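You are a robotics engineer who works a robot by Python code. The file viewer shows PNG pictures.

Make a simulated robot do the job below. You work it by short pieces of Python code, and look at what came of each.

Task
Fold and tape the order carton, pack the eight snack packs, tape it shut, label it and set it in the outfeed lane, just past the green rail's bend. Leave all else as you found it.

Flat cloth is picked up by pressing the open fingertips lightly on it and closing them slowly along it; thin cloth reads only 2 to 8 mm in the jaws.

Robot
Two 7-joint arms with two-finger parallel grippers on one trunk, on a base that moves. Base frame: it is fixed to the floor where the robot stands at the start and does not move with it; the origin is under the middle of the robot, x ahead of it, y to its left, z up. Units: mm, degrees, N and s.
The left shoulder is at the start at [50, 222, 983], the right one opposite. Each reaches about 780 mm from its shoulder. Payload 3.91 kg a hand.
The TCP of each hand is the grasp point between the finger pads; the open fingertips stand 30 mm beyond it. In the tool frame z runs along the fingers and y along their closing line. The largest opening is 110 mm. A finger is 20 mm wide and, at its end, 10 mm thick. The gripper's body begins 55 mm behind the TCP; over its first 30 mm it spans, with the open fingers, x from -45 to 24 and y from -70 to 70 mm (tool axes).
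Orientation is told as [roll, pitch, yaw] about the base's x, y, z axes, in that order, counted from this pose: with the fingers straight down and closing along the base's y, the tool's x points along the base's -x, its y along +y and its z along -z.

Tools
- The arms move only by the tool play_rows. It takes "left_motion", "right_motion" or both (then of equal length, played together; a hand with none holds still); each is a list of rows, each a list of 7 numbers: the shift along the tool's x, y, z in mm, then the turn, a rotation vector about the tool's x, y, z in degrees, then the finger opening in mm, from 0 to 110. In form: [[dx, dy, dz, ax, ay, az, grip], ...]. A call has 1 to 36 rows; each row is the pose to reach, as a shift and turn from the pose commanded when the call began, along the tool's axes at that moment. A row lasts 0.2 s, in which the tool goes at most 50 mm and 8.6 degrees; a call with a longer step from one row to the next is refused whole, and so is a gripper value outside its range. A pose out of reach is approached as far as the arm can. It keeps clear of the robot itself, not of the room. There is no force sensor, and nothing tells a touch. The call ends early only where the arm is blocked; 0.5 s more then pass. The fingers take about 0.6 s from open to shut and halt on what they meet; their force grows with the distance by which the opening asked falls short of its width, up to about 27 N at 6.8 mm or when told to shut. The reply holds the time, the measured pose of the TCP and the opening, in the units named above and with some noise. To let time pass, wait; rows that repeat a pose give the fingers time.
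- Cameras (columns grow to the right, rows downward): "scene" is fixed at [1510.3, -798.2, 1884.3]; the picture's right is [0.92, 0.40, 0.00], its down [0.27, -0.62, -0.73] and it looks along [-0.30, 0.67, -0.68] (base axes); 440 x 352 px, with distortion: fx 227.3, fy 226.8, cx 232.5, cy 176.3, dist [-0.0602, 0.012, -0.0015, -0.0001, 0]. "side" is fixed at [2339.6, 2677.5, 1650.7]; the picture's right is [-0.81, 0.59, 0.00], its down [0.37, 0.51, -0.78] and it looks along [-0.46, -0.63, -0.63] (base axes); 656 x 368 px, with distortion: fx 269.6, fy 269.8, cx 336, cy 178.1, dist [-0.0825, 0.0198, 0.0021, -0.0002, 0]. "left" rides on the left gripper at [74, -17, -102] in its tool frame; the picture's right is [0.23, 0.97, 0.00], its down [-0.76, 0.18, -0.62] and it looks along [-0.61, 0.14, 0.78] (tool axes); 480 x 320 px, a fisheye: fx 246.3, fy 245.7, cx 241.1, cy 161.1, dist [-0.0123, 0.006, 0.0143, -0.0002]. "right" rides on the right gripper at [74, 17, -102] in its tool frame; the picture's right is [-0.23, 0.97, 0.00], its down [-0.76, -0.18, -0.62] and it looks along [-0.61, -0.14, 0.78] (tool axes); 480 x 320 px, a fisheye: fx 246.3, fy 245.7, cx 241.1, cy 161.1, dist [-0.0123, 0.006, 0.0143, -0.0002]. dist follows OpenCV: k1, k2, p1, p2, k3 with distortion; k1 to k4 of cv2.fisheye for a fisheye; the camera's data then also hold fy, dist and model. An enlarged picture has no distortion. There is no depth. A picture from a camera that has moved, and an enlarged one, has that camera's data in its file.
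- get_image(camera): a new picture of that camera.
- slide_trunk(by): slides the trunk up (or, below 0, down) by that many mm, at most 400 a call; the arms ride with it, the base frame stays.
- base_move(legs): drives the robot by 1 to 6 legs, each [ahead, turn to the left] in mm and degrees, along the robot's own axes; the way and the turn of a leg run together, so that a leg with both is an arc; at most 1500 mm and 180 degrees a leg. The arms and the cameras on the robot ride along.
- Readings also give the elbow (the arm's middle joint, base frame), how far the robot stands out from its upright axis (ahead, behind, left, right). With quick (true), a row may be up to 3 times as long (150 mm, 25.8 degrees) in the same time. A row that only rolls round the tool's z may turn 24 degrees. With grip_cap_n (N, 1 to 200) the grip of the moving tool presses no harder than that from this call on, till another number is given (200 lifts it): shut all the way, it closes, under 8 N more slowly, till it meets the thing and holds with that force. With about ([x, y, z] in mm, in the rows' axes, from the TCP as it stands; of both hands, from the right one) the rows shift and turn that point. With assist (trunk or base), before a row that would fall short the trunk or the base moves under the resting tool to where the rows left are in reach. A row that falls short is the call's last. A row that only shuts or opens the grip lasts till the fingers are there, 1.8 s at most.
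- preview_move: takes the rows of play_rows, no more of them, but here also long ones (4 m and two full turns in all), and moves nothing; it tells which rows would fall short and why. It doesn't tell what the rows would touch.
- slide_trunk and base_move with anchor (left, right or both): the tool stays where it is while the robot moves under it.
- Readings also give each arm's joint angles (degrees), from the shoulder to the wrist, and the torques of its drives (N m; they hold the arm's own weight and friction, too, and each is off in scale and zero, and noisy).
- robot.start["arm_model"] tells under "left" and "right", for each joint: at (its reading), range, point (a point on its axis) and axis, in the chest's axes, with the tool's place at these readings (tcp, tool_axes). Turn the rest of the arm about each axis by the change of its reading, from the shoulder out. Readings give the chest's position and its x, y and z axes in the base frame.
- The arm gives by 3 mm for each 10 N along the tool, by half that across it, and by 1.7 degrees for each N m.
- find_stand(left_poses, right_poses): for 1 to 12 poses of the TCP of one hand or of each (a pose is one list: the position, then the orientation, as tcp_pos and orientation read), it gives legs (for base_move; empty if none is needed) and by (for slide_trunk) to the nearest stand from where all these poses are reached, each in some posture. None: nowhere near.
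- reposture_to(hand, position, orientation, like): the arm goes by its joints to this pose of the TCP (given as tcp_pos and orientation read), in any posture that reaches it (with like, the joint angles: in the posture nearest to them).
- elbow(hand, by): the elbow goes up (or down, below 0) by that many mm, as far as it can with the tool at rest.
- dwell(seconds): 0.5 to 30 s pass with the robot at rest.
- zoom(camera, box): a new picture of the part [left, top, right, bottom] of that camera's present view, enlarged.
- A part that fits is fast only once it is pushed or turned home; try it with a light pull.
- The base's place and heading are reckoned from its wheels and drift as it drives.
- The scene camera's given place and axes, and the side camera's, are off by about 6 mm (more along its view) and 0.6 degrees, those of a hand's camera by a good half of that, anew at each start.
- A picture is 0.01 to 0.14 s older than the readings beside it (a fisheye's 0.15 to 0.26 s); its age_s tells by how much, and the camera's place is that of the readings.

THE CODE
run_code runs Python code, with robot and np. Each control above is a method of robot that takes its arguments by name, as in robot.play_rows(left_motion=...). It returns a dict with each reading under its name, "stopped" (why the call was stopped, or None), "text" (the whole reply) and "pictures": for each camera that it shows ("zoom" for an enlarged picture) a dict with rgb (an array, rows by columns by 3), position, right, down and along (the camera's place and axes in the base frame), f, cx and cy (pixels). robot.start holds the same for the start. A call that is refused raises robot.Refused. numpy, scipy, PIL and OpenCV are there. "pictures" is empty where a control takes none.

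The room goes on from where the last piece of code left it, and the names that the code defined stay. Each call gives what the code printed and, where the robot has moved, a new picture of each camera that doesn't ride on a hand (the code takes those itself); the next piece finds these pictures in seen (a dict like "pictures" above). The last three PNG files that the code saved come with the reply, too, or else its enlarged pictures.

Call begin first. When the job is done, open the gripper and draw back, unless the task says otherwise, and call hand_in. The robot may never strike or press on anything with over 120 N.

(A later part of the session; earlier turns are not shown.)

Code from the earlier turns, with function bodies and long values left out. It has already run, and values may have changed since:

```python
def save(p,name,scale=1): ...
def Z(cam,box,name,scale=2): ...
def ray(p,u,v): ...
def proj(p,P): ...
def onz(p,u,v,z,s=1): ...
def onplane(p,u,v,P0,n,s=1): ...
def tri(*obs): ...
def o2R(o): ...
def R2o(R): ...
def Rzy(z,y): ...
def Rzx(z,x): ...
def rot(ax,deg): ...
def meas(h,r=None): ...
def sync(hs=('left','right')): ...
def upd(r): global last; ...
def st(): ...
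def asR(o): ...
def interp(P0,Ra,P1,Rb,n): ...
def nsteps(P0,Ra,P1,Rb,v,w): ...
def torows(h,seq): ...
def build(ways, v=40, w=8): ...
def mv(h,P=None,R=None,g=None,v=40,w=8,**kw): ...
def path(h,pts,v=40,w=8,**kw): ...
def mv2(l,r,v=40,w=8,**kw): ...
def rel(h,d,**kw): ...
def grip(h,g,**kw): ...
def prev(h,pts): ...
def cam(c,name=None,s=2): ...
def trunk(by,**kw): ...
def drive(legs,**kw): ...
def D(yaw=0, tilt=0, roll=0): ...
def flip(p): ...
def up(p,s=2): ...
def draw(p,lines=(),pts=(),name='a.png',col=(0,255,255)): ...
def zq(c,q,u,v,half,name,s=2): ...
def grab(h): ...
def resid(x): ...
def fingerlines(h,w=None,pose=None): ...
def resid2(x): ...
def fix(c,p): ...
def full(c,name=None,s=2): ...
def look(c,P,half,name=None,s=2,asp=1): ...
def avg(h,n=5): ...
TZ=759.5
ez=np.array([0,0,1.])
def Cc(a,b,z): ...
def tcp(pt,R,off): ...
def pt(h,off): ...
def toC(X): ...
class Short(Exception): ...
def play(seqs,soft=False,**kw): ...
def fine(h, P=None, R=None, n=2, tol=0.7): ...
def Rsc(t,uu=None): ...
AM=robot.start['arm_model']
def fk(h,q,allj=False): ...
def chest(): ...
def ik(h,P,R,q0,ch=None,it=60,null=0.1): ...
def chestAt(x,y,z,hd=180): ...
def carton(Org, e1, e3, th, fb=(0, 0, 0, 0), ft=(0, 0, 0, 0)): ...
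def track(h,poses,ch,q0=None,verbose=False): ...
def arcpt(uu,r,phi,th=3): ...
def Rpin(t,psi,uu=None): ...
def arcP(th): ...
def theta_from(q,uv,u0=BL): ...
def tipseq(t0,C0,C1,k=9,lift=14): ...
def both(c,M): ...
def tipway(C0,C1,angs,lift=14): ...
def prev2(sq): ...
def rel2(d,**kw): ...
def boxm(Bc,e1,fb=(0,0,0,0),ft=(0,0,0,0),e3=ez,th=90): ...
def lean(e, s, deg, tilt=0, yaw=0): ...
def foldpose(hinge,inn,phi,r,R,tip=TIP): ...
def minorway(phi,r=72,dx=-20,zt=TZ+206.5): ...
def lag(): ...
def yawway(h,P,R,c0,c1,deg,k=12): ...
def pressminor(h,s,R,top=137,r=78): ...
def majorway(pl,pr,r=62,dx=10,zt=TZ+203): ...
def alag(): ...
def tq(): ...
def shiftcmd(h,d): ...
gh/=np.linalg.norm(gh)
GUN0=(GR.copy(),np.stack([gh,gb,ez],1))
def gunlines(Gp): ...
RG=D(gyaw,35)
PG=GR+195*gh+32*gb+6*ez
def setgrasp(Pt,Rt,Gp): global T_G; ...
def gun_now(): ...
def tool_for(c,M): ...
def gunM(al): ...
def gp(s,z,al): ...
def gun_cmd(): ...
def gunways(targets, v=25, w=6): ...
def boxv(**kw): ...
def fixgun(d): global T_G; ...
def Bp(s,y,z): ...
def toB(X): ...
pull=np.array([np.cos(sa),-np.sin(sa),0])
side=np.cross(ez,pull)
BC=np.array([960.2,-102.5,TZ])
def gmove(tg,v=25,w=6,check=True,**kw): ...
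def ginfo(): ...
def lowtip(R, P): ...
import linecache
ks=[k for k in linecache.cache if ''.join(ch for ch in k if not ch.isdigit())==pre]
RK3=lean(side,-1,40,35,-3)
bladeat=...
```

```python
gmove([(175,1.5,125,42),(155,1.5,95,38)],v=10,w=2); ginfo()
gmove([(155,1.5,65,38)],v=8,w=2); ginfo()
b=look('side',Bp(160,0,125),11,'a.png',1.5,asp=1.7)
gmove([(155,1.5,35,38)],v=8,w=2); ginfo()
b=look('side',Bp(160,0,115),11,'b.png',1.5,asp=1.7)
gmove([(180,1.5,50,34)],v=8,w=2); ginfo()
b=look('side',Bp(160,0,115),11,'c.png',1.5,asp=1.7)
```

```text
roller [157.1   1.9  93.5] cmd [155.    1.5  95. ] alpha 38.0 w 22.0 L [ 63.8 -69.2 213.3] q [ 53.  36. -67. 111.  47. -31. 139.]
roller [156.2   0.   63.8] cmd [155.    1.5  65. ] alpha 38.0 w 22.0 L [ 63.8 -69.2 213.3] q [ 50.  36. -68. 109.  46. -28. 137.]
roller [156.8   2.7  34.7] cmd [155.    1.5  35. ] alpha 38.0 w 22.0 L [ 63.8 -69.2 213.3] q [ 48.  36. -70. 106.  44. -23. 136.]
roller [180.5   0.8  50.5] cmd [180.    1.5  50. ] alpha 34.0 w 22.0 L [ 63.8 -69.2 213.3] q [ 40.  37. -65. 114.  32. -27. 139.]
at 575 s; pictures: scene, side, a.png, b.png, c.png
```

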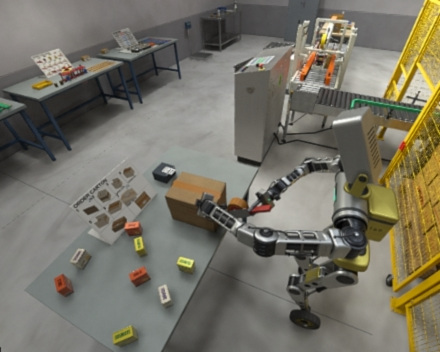

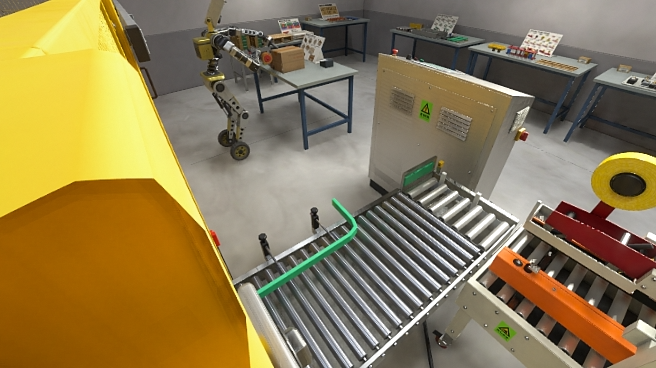

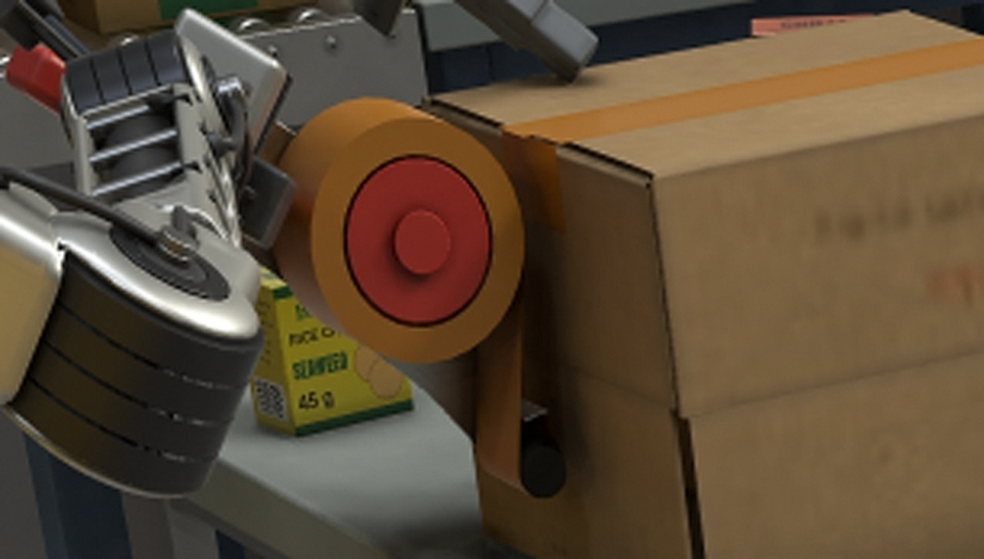

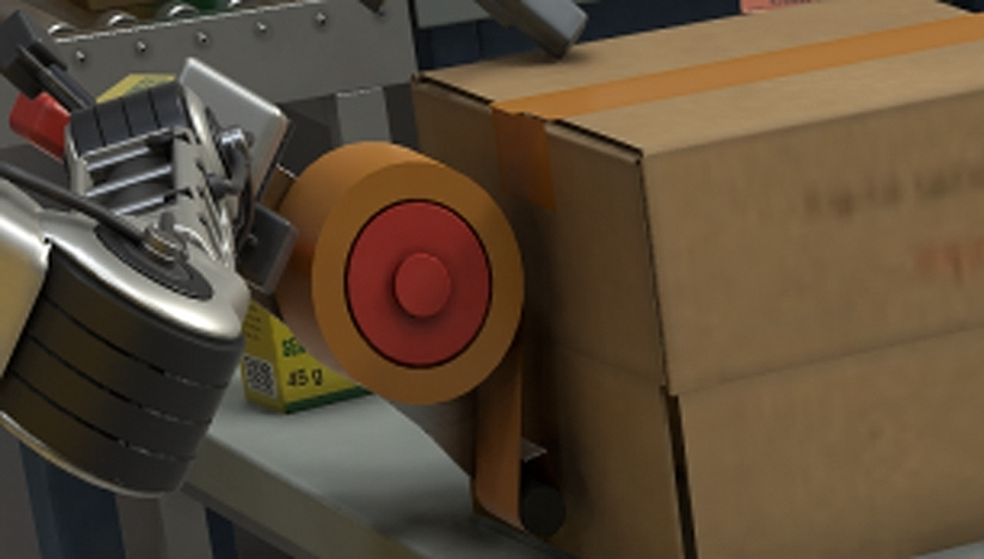

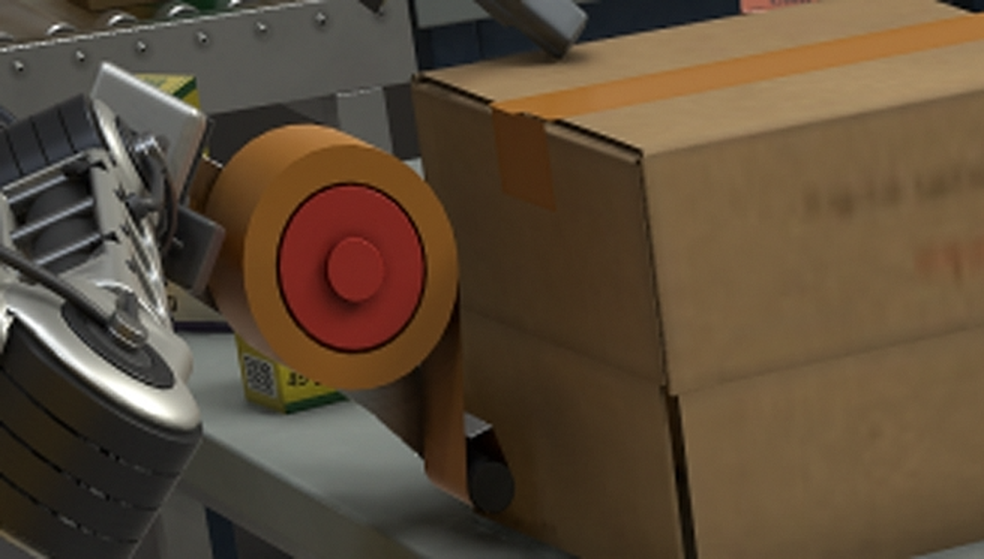

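```python
gmove([(215,20,120,38)],v=20,w=3); ginfo()
path('left',[(lowtip(RK3,Bp(66,-85,250)),RK3,0),([1200,-330,1100],D(-20,25),0)],v=25)
st()
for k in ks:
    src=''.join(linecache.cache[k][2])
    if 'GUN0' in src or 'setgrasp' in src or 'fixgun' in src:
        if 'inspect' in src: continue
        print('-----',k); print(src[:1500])
```

```text
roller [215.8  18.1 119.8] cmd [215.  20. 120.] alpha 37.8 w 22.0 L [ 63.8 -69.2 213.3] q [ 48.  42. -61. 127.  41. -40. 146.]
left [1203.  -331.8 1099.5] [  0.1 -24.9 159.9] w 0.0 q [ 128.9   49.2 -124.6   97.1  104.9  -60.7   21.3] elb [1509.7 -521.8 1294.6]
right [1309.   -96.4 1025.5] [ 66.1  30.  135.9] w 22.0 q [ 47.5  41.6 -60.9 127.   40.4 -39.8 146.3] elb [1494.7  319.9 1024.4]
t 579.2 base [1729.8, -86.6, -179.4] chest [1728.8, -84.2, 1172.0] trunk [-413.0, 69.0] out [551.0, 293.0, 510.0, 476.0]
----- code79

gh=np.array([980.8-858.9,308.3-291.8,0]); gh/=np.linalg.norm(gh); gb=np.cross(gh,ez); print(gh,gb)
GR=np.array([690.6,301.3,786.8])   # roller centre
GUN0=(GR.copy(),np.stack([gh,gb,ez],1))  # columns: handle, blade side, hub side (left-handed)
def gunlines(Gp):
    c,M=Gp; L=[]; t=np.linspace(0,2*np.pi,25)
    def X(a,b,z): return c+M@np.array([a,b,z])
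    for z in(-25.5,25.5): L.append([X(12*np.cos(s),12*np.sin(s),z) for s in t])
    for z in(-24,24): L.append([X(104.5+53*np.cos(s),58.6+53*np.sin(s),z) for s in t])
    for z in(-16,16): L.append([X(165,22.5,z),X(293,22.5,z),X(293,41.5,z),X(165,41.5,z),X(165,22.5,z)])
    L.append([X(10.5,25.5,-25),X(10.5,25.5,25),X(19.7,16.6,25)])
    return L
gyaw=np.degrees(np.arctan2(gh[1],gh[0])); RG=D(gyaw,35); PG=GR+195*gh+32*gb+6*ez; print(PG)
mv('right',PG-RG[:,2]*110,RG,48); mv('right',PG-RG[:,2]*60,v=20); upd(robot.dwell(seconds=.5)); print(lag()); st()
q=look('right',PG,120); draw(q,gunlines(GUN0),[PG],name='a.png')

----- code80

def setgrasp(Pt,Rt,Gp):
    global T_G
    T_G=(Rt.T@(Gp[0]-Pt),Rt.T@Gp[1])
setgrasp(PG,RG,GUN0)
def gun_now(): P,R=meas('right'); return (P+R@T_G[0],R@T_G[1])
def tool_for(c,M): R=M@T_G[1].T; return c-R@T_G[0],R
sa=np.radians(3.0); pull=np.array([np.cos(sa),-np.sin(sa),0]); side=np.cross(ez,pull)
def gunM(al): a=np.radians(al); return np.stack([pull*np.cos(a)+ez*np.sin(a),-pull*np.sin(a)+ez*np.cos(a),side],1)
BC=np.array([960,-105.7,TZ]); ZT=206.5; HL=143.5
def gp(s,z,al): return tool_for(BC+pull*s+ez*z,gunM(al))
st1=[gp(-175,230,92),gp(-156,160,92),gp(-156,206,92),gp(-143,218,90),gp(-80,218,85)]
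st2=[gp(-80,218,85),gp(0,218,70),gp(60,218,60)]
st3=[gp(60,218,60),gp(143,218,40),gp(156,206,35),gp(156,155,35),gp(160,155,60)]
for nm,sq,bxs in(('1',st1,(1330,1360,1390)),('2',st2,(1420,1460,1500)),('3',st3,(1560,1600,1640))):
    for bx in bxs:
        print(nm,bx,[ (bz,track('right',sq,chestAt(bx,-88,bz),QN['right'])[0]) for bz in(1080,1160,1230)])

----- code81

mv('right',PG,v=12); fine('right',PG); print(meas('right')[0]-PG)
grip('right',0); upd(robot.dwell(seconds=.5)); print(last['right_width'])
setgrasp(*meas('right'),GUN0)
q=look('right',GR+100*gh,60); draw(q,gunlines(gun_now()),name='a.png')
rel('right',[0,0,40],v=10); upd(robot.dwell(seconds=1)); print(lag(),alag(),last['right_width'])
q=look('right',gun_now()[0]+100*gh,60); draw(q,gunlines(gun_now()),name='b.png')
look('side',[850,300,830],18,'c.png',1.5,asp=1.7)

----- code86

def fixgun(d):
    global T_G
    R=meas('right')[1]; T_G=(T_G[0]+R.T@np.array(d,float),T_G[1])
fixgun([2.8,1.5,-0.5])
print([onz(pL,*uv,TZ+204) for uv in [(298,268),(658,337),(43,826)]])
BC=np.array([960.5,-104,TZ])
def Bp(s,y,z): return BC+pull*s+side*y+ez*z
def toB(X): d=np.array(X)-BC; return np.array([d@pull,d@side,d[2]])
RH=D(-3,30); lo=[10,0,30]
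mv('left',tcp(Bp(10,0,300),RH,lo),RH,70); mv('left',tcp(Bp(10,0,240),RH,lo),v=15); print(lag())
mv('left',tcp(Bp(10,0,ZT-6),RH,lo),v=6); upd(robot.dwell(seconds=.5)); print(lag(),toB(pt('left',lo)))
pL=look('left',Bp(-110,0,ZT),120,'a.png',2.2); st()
at 579 s; pictures: scene, side
```

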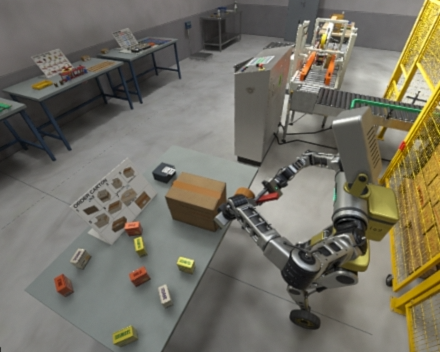

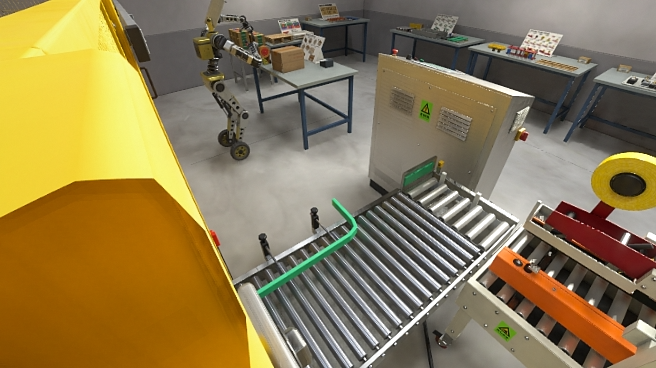

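```python
gmove([(215,150,200,38),(150,330,230,30)],v=35,w=6); ginfo()
mv('right',PG+[220,0,170],RG,v=35); st()
drive([[220,0]])
mv('right',PG+[0,0,60],RG,v=25); upd(robot.dwell(seconds=.5)); st()
print(gun_now(), GUN0)
q=look('right',gun_now()[0]+100*gh,70); draw(q,gunlines(gun_now()),name='a.png')
look('side',[850,300,830],18,'c.png',1.5,asp=1.7)
```

```text
roller [149.9 330.3 229. ] cmd [150. 330. 230.] alpha 30.0 w 22.0 L [ 249.6 -216.4  308.8] q [ 41.  92. -42. 108. 157. -41.  42.]
left [1202.6 -331.6 1099.7] [  0.1 -24.9 160. ] w 0.0 q [ 127.7   49.5 -123.5   97.2  104.   -61.    21.6] elb [1513.9 -524.8 1291.9]
right [1107.1  293.2  961.5] [  -0.7  -34.9 -171.8] w 22.0 q [ 64.2  53.7 -59.2  73.2  67.4 -59.9   8.7] elb [1497.2  365.7 1101.8]
t 584.9 base [1729.8, -86.6, -179.4] chest [1727.4, -84.1, 1175.0] trunk [-413.0, 69.0] out [644.0, 293.0, 511.0, 520.0]
[1513.4, -84.6, -179.8]
left [ 985.8 -330.  1100.4] [  0.1 -24.9 159.8] w 0.0 q [ 127.7   49.5 -123.5   97.2  104.   -61.    21.6] elb [1294.6 -524.8 1291.3]
right [888.6 292.5 850.3] [   0.1  -34.8 -172.2] w 22.0 q [ 54.5  47.1 -59.9  61.8  66.2 -46.5   3.5] elb [1279.5  340.1 1056.4]
t 589.2 base [1511.7, -85.2, -179.5] chest [1513.5, -85.6, 1176.1] trunk [-417.0, 65.0] out [649.0, 293.0, 511.0, 498.0]
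(array([691.2, 300.3, 845.6]), array([[ 1. ,  0.1, -0. ],
       [ 0.1, -1. ,  0. ],
       [ 0. ,  0. ,  1. ]])) (array([690.6, 301.3, 786.8]), array([[ 1. ,  0.1,  0. ],
       [ 0.1, -1. ,  0. ],
       [ 0. ,  0. ,  1. ]]))
at 589 s; pictures: scene, side, a.png, c.png
```

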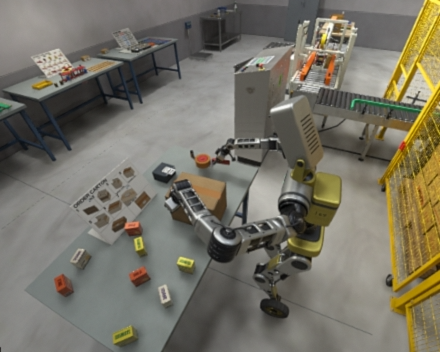

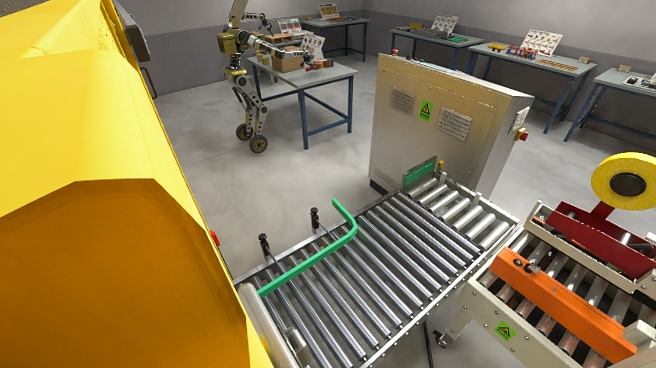

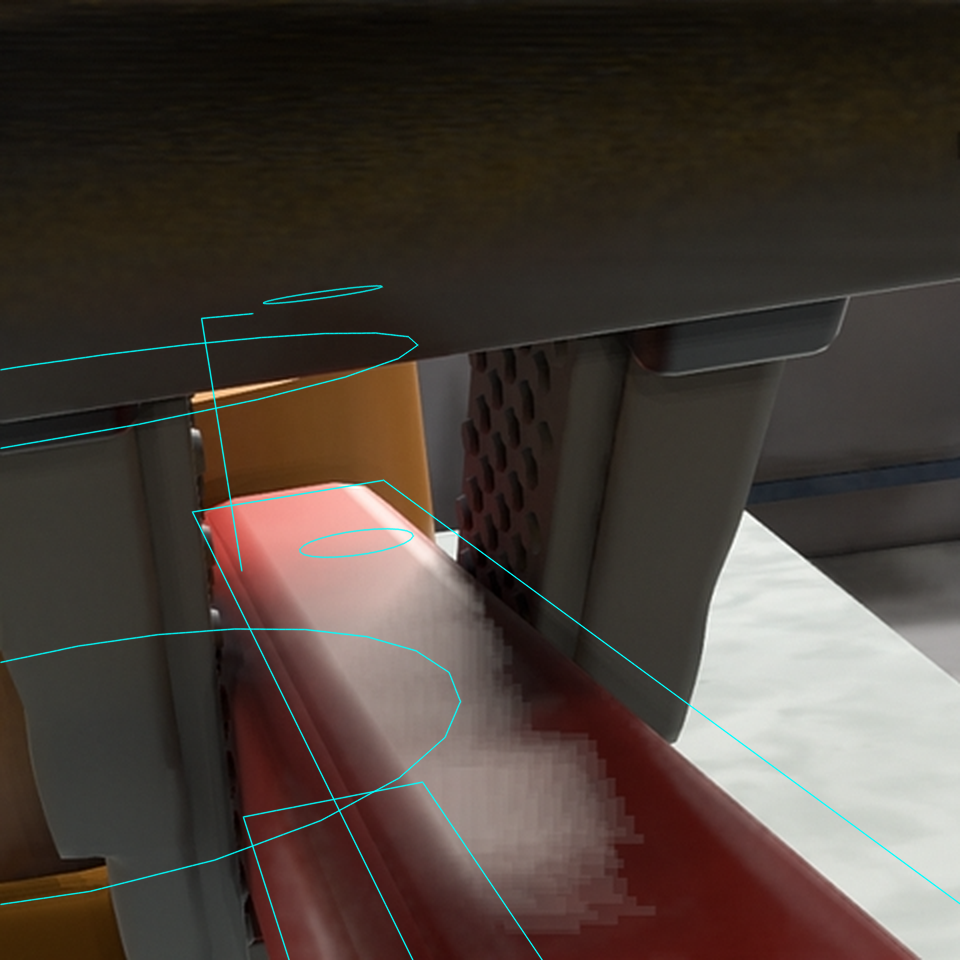

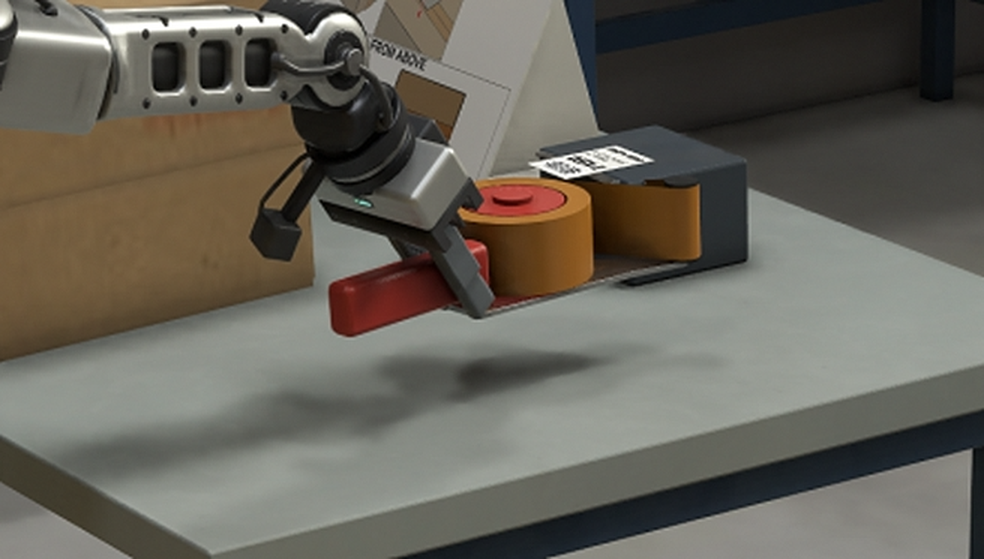

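```python
mv('right',PG+[0,1,12],v=15); mv('right',PG+[0,1,1],v=4); upd(robot.dwell(seconds=.5)); print(lag(),alag(),meas('right')[0]-PG)
grip('right',48); upd(robot.dwell(seconds=.5))
mv('right',PG-RG[:,2]*70,v=15); 
mv('right',PG-RG[:,2]*110,v=25,g=110); upd(robot.dwell(seconds=.5))
q=look('right',PG,120); draw(q,gunlines(GUN0),[PG],name='a.png')
look('side',[850,100,830],30,'c.png',1.5,asp=1.7); st()
```

```text
{'left': array([-0.3, -0.1,  0.2]), 'right': array([-0.6,  0.9,  0. ])} {'left': array([ 0. ,  0.1, -0. ]), 'right': array([ 0. , -0.2,  0.1])} [-0.6  1.9  1. ]
right width 47.8
left [ 986.1 -330.3 1100.6] [  0.1 -24.9 159.8] w 0.0 q [ 127.6   49.5 -123.5   97.2  103.9  -60.9   21.6] elb [1294.6 -524.8 1291.3]
right [951.4 303.8 883.5] [   0.  -35. -172.] w 109.5 q [ 49.3  61.9 -58.7  83.8  64.7 -48.3  13.9] elb [1334.3  387.9 1081.3]
t 596.9 base [1511.7, -85.2, -179.5] chest [1513.8, -85.8, 1176.3] trunk [-417.0, 65.0] out [592.0, 293.0, 511.0, 542.0]
at 597 s; pictures: scene, side, a.png, c.png
```

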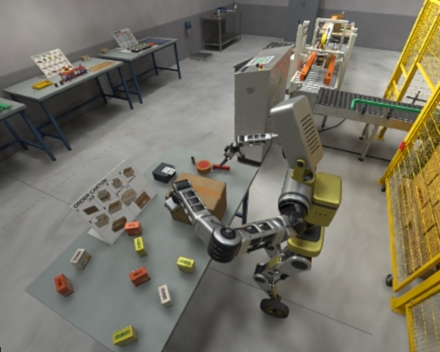

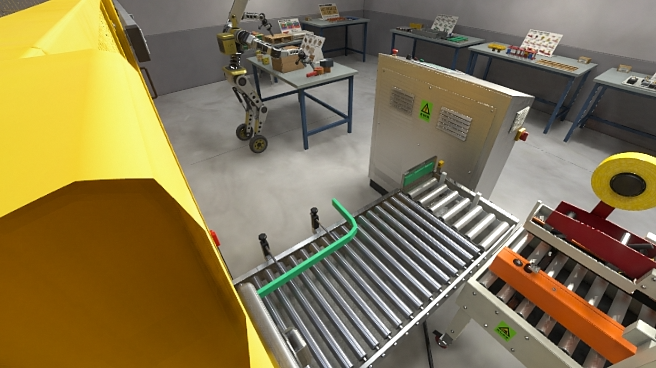

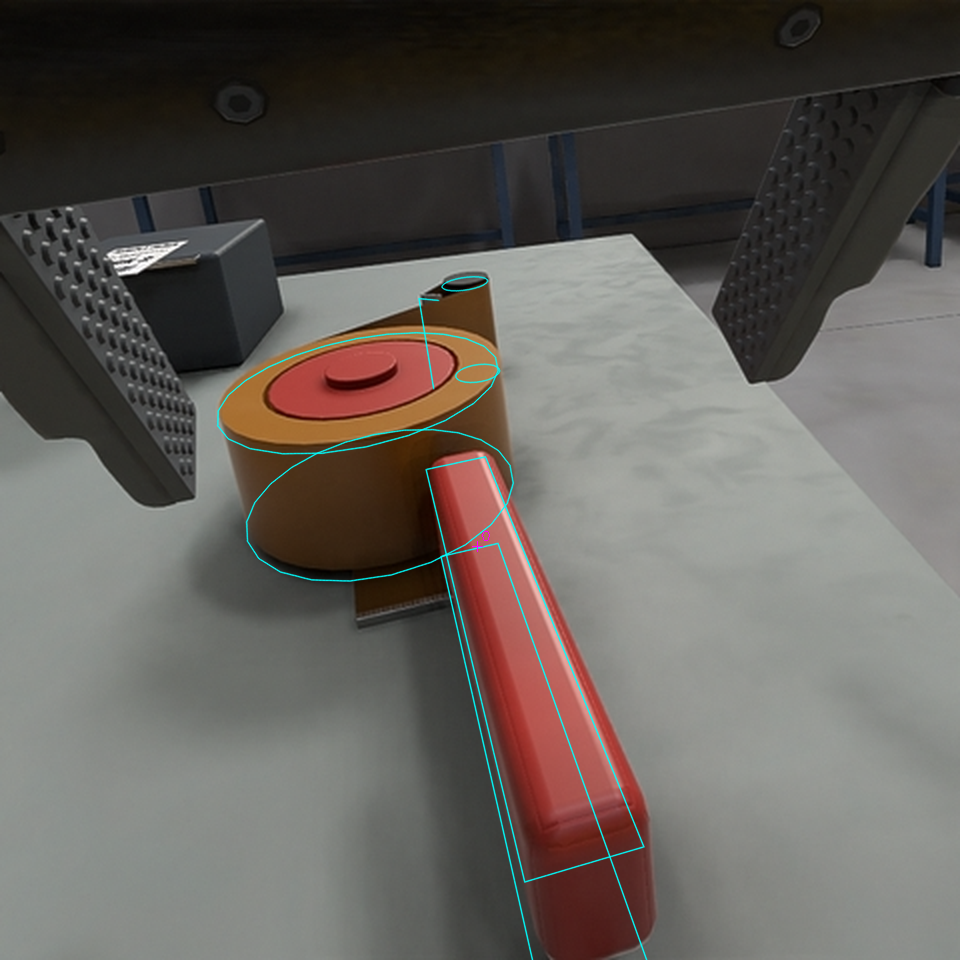

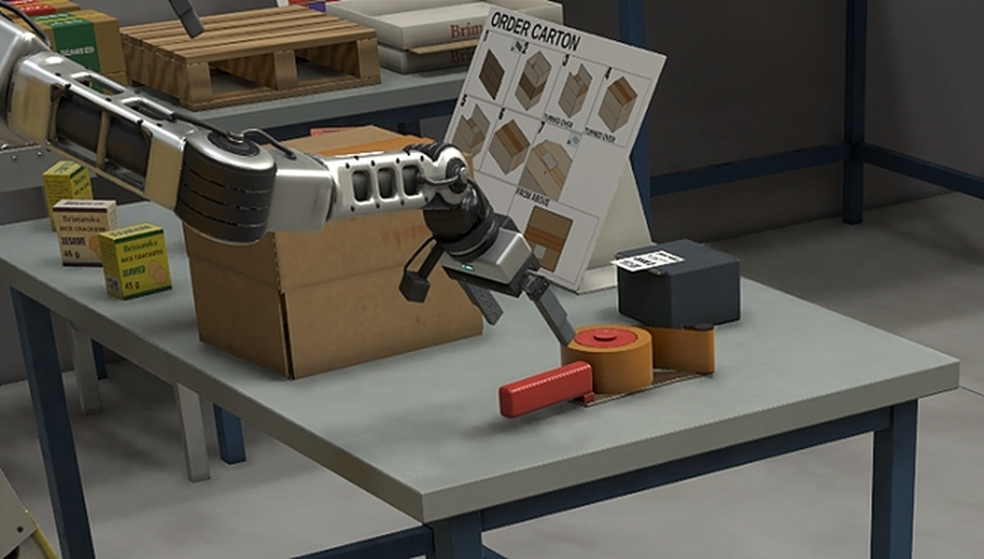

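```python
print(AM['left']['range'],AM['right']['range'])
SGN={'left':-1,'right':1}
def sideR(h,th):
    # tool z inward along side; tool x (camera side) at angle th from +pull toward +z
    a=np.radians(th); return Rzx(-SGN[h]*side,pull*np.cos(a)+ez*np.sin(a))
def sidepose(h,C,th,half=103.5): return (C+SGN[h]*side*(half+30),sideR(h,th))
C0=Bp(-5,0,150)
for bx in (1360,1400,1450):
  for bz in (1150,1230):
    for t0,t1 in((0,180),(-90,90),(90,270),(-180,0)):
        res=[]
        for h in('left','right'):
            ths=np.linspace(t0,t1,13)
            best=None
            for order in (ths,ths[::-1]):
                mid=[sidepose(h,C0+[0,0,60],order[0])]*3
                w,o=track(h,mid+[sidepose(h,C0+[0,0,60],t) for t in order],chestAt(bx,-95,bz),[60,60,-60,90,90,-80,0])
                if best is None or w[0]<best[0][0]: best=(w,np.round(o[2]),np.round(o[-1]))
            res.append(best)
        print(bx,bz,t0,t1,res[0][0],res[1][0],res[0][1],res[0][2])
```

```text
[[-66.0, 170.0], [-23.0, 147.0], [-147.0, 147.0], [2.0, 144.0], [-164.0, 164.0], [-115.0, 115.0], [-172.0, 172.0]] [[-66.0, 170.0], [-23.0, 147.0], [-147.0, 147.0], [2.0, 144.0], [-164.0, 164.0], [-115.0, 115.0], [-172.0, 172.0]]
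1360 1150 0 180 [0.  0.3] [0. 1.] [ 17.  33. -12.  95. 124. -80.  14.] [ 37.  56. -53.  95. 157. -62. 172.]
1360 1150 -90 90 [ 0. 30.] [ 0.  31.1] [ 17.  32. -11.  95. 123. -81. -75.] [ 16.  31. -10.  95. 122. -82. 105.]
1360 1150 90 270 [218.8   0. ] [215.   0.] [ 17.  32. -11.  95. 123. -81. -75.] [  20.   -1.   22.   95.   92. -114. -172.]
1360 1150 -180 0 [0. 9.] [ 0.  10.7] [  16.   19.    3.   95.  110.  -94. -159.] [ 16.  31.  -9.  95. 121. -82.  16.]
1360 1230 0 180 [0.  4.9] [0.  5.7] [ 15.  30. -16.  83. 123. -83.   1.] [ 26.  46. -44.  83. 147. -70. 167.]
1360 1230 -90 90 [ 0. 30.] [ 0. 33.] [ 14.  30. -14.  83. 122. -84. -89.] [ 14.  29. -13.  83. 121. -85.  91.]
1360 1230 90 270 [267.9   0. ] [263.1   0. ] [ 14.  30. -14.  83. 122. -84. -89.] [  15.    3.   17.   83.   91. -110. -172.]
1360 1230 -180 0 [2.7 0. ] [0.  0.9] [ 15.  30. -16.  83. 123. -83.   1.] [  13.   14.    4.   83.  104.  -98. -172.]
1400 1150 0 180 [0.5 0. ] [0.1 0. ] [ 25.  30. -14.  84. 123. -83.  13.] [ 44.  51. -57.  84. 157. -66. 172.]
1400 1150 -90 90 [ 0.  30.1] [ 0.  33.6] [ 25.  30. -14.  84. 122. -84. -77.] [ 25.  29. -13.  84. 121. -84. 103.]
1400 1150 90 270 [230.7   0. ] [223.8   0. ] [ 25.  30. -14.  84. 122. -84. -77.] [  26.    2.   18.   84.   91. -111. -172.]
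1400 1150 -180 0 [0.  7.1] [0.  9.5] [  23.   18.    0.   84.  109.  -95. -162.] [ 25.  29. -12.  84. 121. -85.  14.]
1400 1230 0 180 [0.  3.7] [0.  4.2] [ 23.  27. -18.  72. 122. -86.  -1.] [ 33.  40. -44.  72. 144. -75. 168.]
1400 1230 -90 90 [ 0.  27.5] [ 0.  34.4] [ 23.  27. -17.  72. 121. -87. -91.] [ 23.  26. -16.  72. 120. -87.  89.]
1400 1230 90 270 [278.3   0. ] [270.2   0. ] [ 23.  27. -17.  72. 121. -87. -91.] [  22.    5.   14.   72.   91. -108. -172.]
1400 1230 -180 0 [10.5  0. ] [2.7 0. ] [ 23.  27. -18.  72. 122. -86.  -1.] [  21.   12.    4.   72.  101. -101. -172.]
1450 1150 0 180 [1.7 0. ] [1. 0.] [ 36.  26. -18.  69. 121. -87.   9.] [ 51.  43. -59.  69. 156. -73. 172.]
1450 1150 -90 90 [ 0.  26.8] [ 0.  34.2] [ 36.  26. -17.  69. 121. -87. -81.] [ 36.  26. -17.  69. 120. -88.  99.]
1450 1150 90 270 [249.8   0. ] [238.4   0. ] [ 36.  26. -17.  69. 121. -87. -81.] [  35.    6.   14.   69.   91. -107. -172.]
1450 1150 -180 0 [0. 3.] [0.  6.4] [  34.   16.   -2.   69.  107.  -96. -167.] [ 36.  25. -16.  69. 120. -88.   9.]
1450 1230 0 180 [0.  3.2] [0.  2.7] [ 35.  23. -21.  54. 120. -90.  -6.] [ 40.  30. -41.  54. 138. -83. 169.]
1450 1230 -90 90 [ 0.  23.7] [ 0.  31.4] [ 35.  23. -20.  54. 120. -91. -95.] [ 35.  22. -20.  54. 119. -91.  85.]
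1450 1230 90 270 [270.2   0. ] [284.   0.] [ 35.  23. -22.  54. 121. -90.  84.] [ 60.  27. -91.  32. 164. -97. 172.]
1450 1230 -180 0 [28.6  0. ] [14.8  0. ] [ 35.  23. -21.  54. 120. -90.  -6.] [  33.   11.    4.   54.   97. -102. -172.]
at 597 s; pictures: none, as the robot has not moved
```

```python
mv('left',[1000,-480,1120],D(10,-5),110); upd(robot.dwell(seconds=.5)); st()
s1=full('left','a.png',2.5)
look('scene',[850,-520,800],90,'c.png',2,asp=1.25)
```

```text
left [ 997.7 -480.2 1121.4] [  -0.1    5.  -170. ] w 110.1 q [ 121.6   44.5 -122.9   58.7  115.3  -98.3   18.4] elb [1267.6 -507.7 1283.4]
right [951.4 303.7 883.4] [   0.  -35. -172.] w 109.5 q [ 49.2  61.8 -58.7  83.7  64.6 -48.2  13.9] elb [1334.6  390.2 1082.2]
t 599.1 base [1511.7, -85.2, -179.5] chest [1511.6, -86.7, 1177.3] trunk [-417.0, 65.0] out [592.0, 293.0, 489.0, 542.0]
at 599 s; pictures: scene, side, a.png, c.png
```

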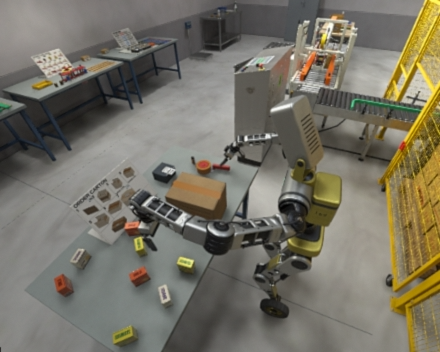

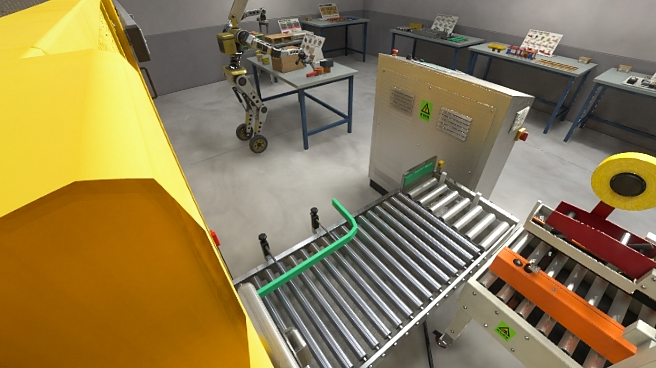

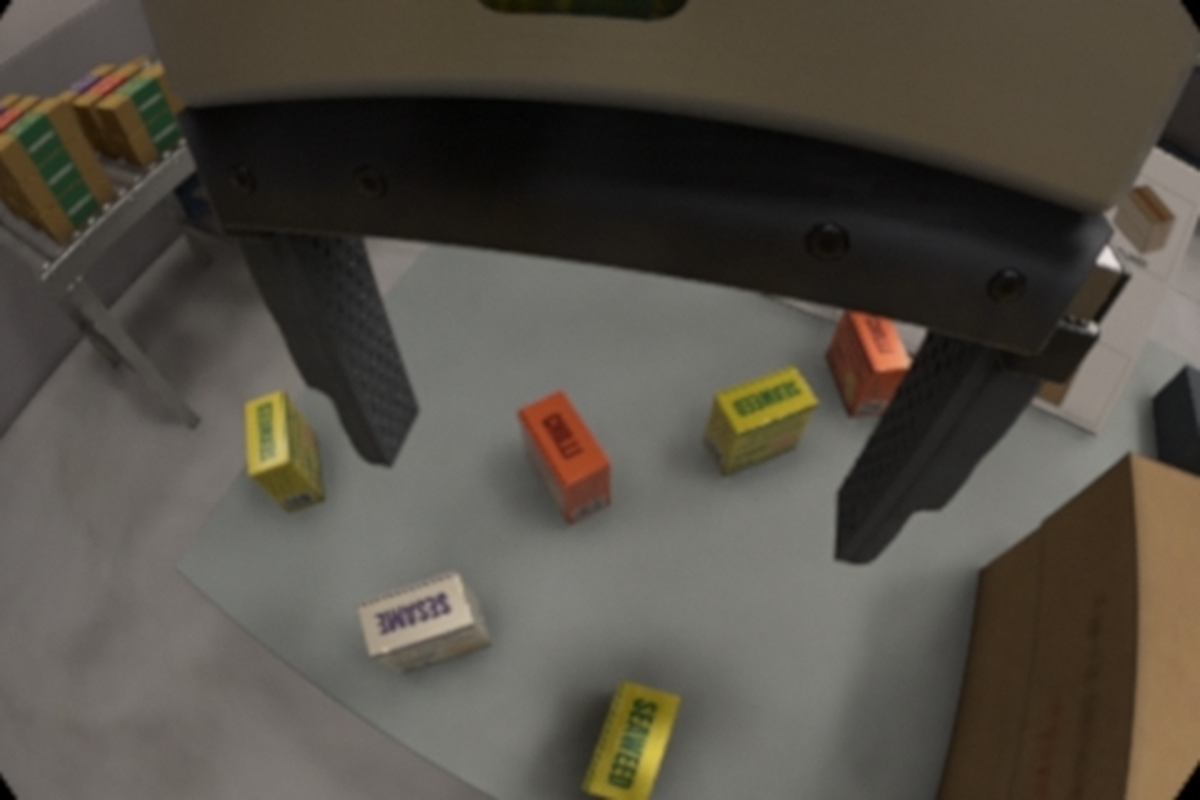

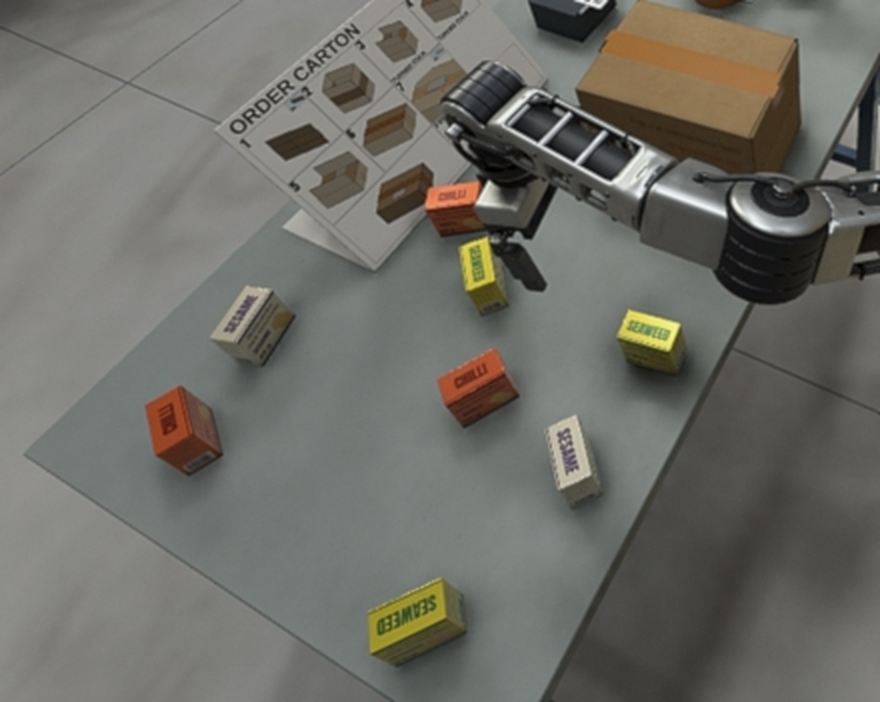

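```python
print('bottom',onz(s1,572,524,TZ),onz(s1,611,506,TZ))
for H in (80,85,90,95):
    c=[onz(s1,*uv,TZ+H) for uv in [(519,411),(561,391),(611,463),(565,487)]]
    print(H,np.round(np.array(c)[:,:2],1).tolist(),[round(np.linalg.norm(c[i]-c[(i+1)%4]),1) for i in range(4)])
def packfit(p,uvs,H=88):
    c=np.array([onz(p,*uv,TZ+H) for uv in uvs]); m=c.mean(0)
    e=[c[1]-c[0]+c[2]-c[3],c[2]-c[1]+c[3]-c[0]]; L=[np.linalg.norm(x)/2 for x in e]; k=int(np.argmax(L))
    a0=np.degrees(np.arctan2(e[k][1],e[k][0])); a1=np.degrees(np.arctan2(e[1-k][1],e[1-k][0]))+90
    d=(a1-a0+90)%180-90; a=(a0+0.2*d+90)%180-90
    return np.round(m,1),round(a,1),np.round([L[k],L[1-k]],1)
for nm,uvs in dict(chilli=[(519,411),(561,391),(611,463),(565,487)],sw_mid=[(714,396),(794,367),(818,402),(737,433)],sesame=[(360,606),(456,572),(473,622),(370,657)],sw_front=[(621,681),(681,696),(645,812),(582,795)],sw_far=[(246,402),(282,391),(289,460),(250,475)]).items():
    print(nm,packfit(s1,uvs))
print('box corner bottom',onz(s1,980,571,TZ),'top',onz(s1,1131,454,TZ+207), toB(onz(s1,980,571,TZ)))
print('table corner',onz(s1,176,565,TZ),onz(s1,500,800,TZ))
```

```text
bottom [ 898.3 -554.1  759.5] [ 871.5 -531.3  759.5]
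80 [[859.6, -610.2], [831.4, -588.9], [873.4, -531.1], [902.8, -553.0]] [np.float64(35.4), np.float64(71.5), np.float64(36.7), np.float64(71.6)]
85 [[862.2, -608.2], [834.4, -587.2], [875.8, -530.1], [904.8, -551.8]] [np.float64(34.9), np.float64(70.5), np.float64(36.2), np.float64(70.7)]
90 [[864.8, -606.2], [837.4, -585.5], [878.2, -529.1], [906.8, -550.5]] [np.float64(34.4), np.float64(69.6), np.float64(35.7), np.float64(69.8)]
95 [[867.4, -604.2], [840.3, -583.7], [880.7, -528.2], [908.9, -549.3]] [np.float64(34.0), np.float64(68.7), np.float64(35.2), np.float64(68.8)]
chilli (array([ 870.8, -568.4,  847.5]), np.float64(53.4), array([70.1, 35.3]))
sw_mid (array([ 784. , -442. ,  847.5]), np.float64(-45.5), array([72.1, 35. ]))
sesame (array([1027.4, -601.7,  847.5]), np.float64(-44.2), array([69.9, 35.3]))
sw_front (array([1046.3, -445.7,  847.5]), np.float64(5.5), array([73.7, 37.1]))
sw_far (array([ 960.3, -788.1,  847.5]), np.float64(44.4), array([69.9, 34.9]))
box corner bottom [ 818.  -203.9  759.5] top [ 816.8 -207.3  966.5] [-137.3 -108.     0. ]
table corner [1097.  -868.3  759.5] [1119.7 -512.6  759.5]
at 599 s; pictures: none, as the robot has not moved
```

```python
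mv2(([1120,-330,1090],D(-35,20),110),([1120,130,1090],D(35,20),110))
drive([[90,0]]); upd(robot.dwell(seconds=.5)); st()
def closedbox(Bc,e1,H=208,L=286,W=207):
    e2=np.cross(ez,e1); c=[Bc+e1*a*L/2+e2*b*W/2 for a,b in((1,1),(1,-1),(-1,-1),(-1,1),(1,1))]
    return [c,[p+ez*H for p in c]]+[[p,p+ez*H] for p in c[:4]]
pL=full('left'); pR=full('right')
draw(pL,closedbox(BC,pull),name='a.png'); draw(pR,closedbox(BC,pull),name='b.png')
```

```text
[1428.9, -87.3, -179.5]
left [1030.9 -332.7 1088.9] [ -0.2 -20.2 145.1] w 110.1 q [ 131.5   69.7 -117.5  124.2  102.3  -72.9   16.9] elb [1279.8 -583.5 1248.8]
right [1030.5  129.3 1088. ] [  -0.2  -20.  -145. ] w 109.5 q [ 73.2  61.9 -50.4 125.8  88.8 -96.8  25.7] elb [1220.3  389.4 1141.6]
t 603.0 base [1428.4, -87.3, -179.5] chest [1423.3, -87.5, 1177.0] trunk [-419.0, 64.0] out [446.0, 293.0, 563.0, 548.0]
at 603 s; pictures: scene, side, a.png, b.png
```

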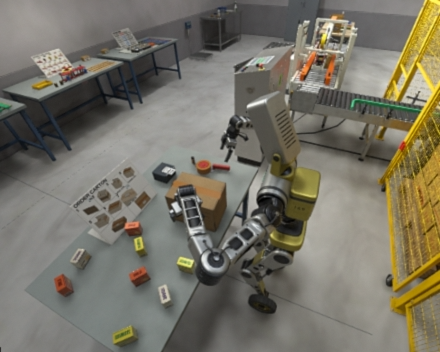

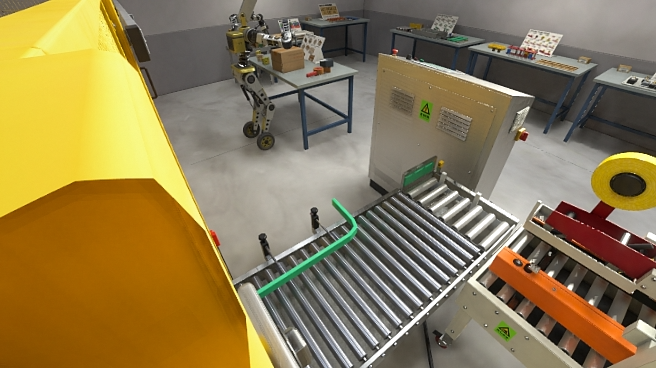

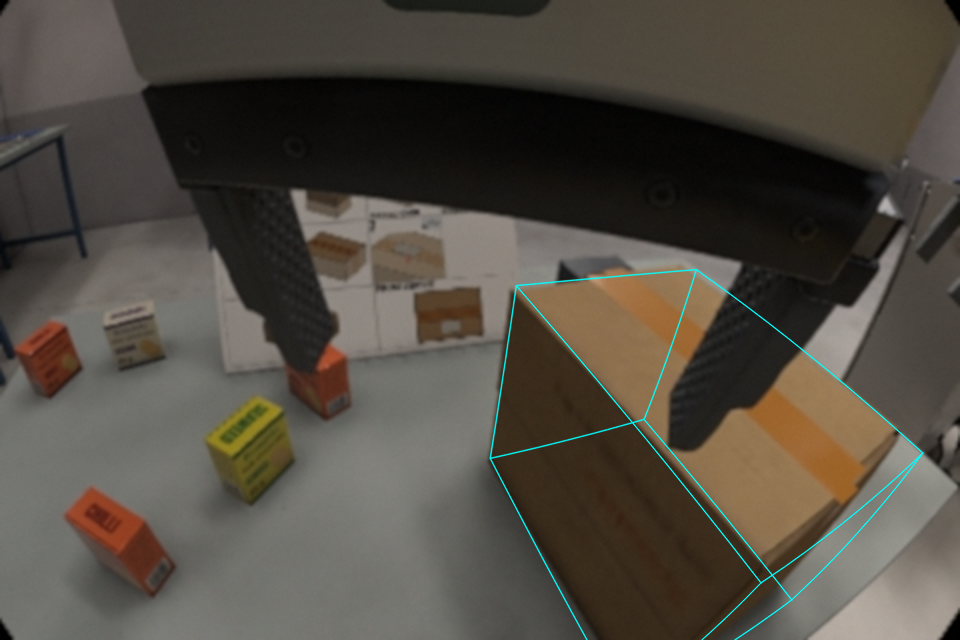

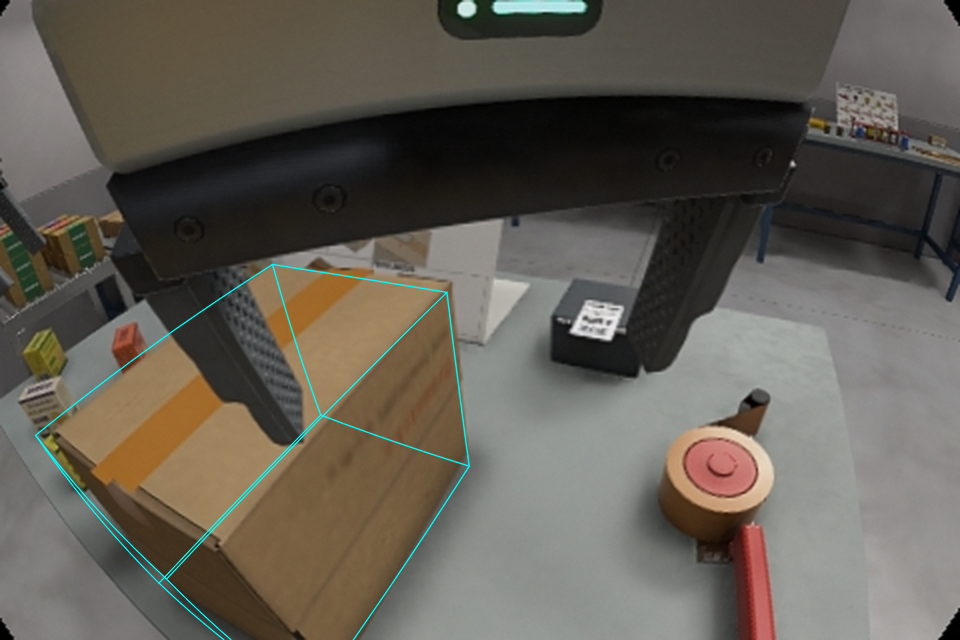

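```python
zt=TZ+206
FL=onz(pL,515,286,zt); NL=onz(pL,760,563,zt); NR2=onz(pL,899,433,zt)
FR=onz(pR,452,281,zt); NR=onz(pR,217,547,zt); NL2=onz(pR,56,433,zt)
print(FL,NL,NL2,FR,NR,NR2)
print('bottom FL',onz(pL,491,458,TZ),'bottom FR',onz(pR,469,446,TZ),'bottom NR',onz(pR,300,637,TZ+100))
ctr=(FL+NL+FR+NR)/4; e=(NL-FL)+(NR-FR); ang=np.degrees(np.arctan2(e[1],e[0])); w=(NR-NL)+(FR-FL)
print(ctr,ang,np.degrees(np.arctan2(w[1],w[0]))-90,np.linalg.norm(e)/2,np.linalg.norm(w)/2)
qa=look('left',Bp(0,-100,150),120,'a.png',2); qb=look('right',Bp(0,100,150),120,'b.png',2)
```

```text
[ 810.4 -198.5  965.5] [1089.6 -202.9  965.5] [1084.8 -195.7  965.5] [800.6   2.2 965.5] [1078.3    4.1  965.5] [1083.1   -2.5  965.5]
bottom FL [ 813.1 -197.9  759.5] bottom FR [795.8  -3.5 759.5] bottom NR [1077.9   10.7  859.5]
[944.7 -98.8 965.5] -0.26977950339750667 2.948247759799173 278.47298443765817 204.1084589871839
at 603 s; pictures: a.png, b.png
```

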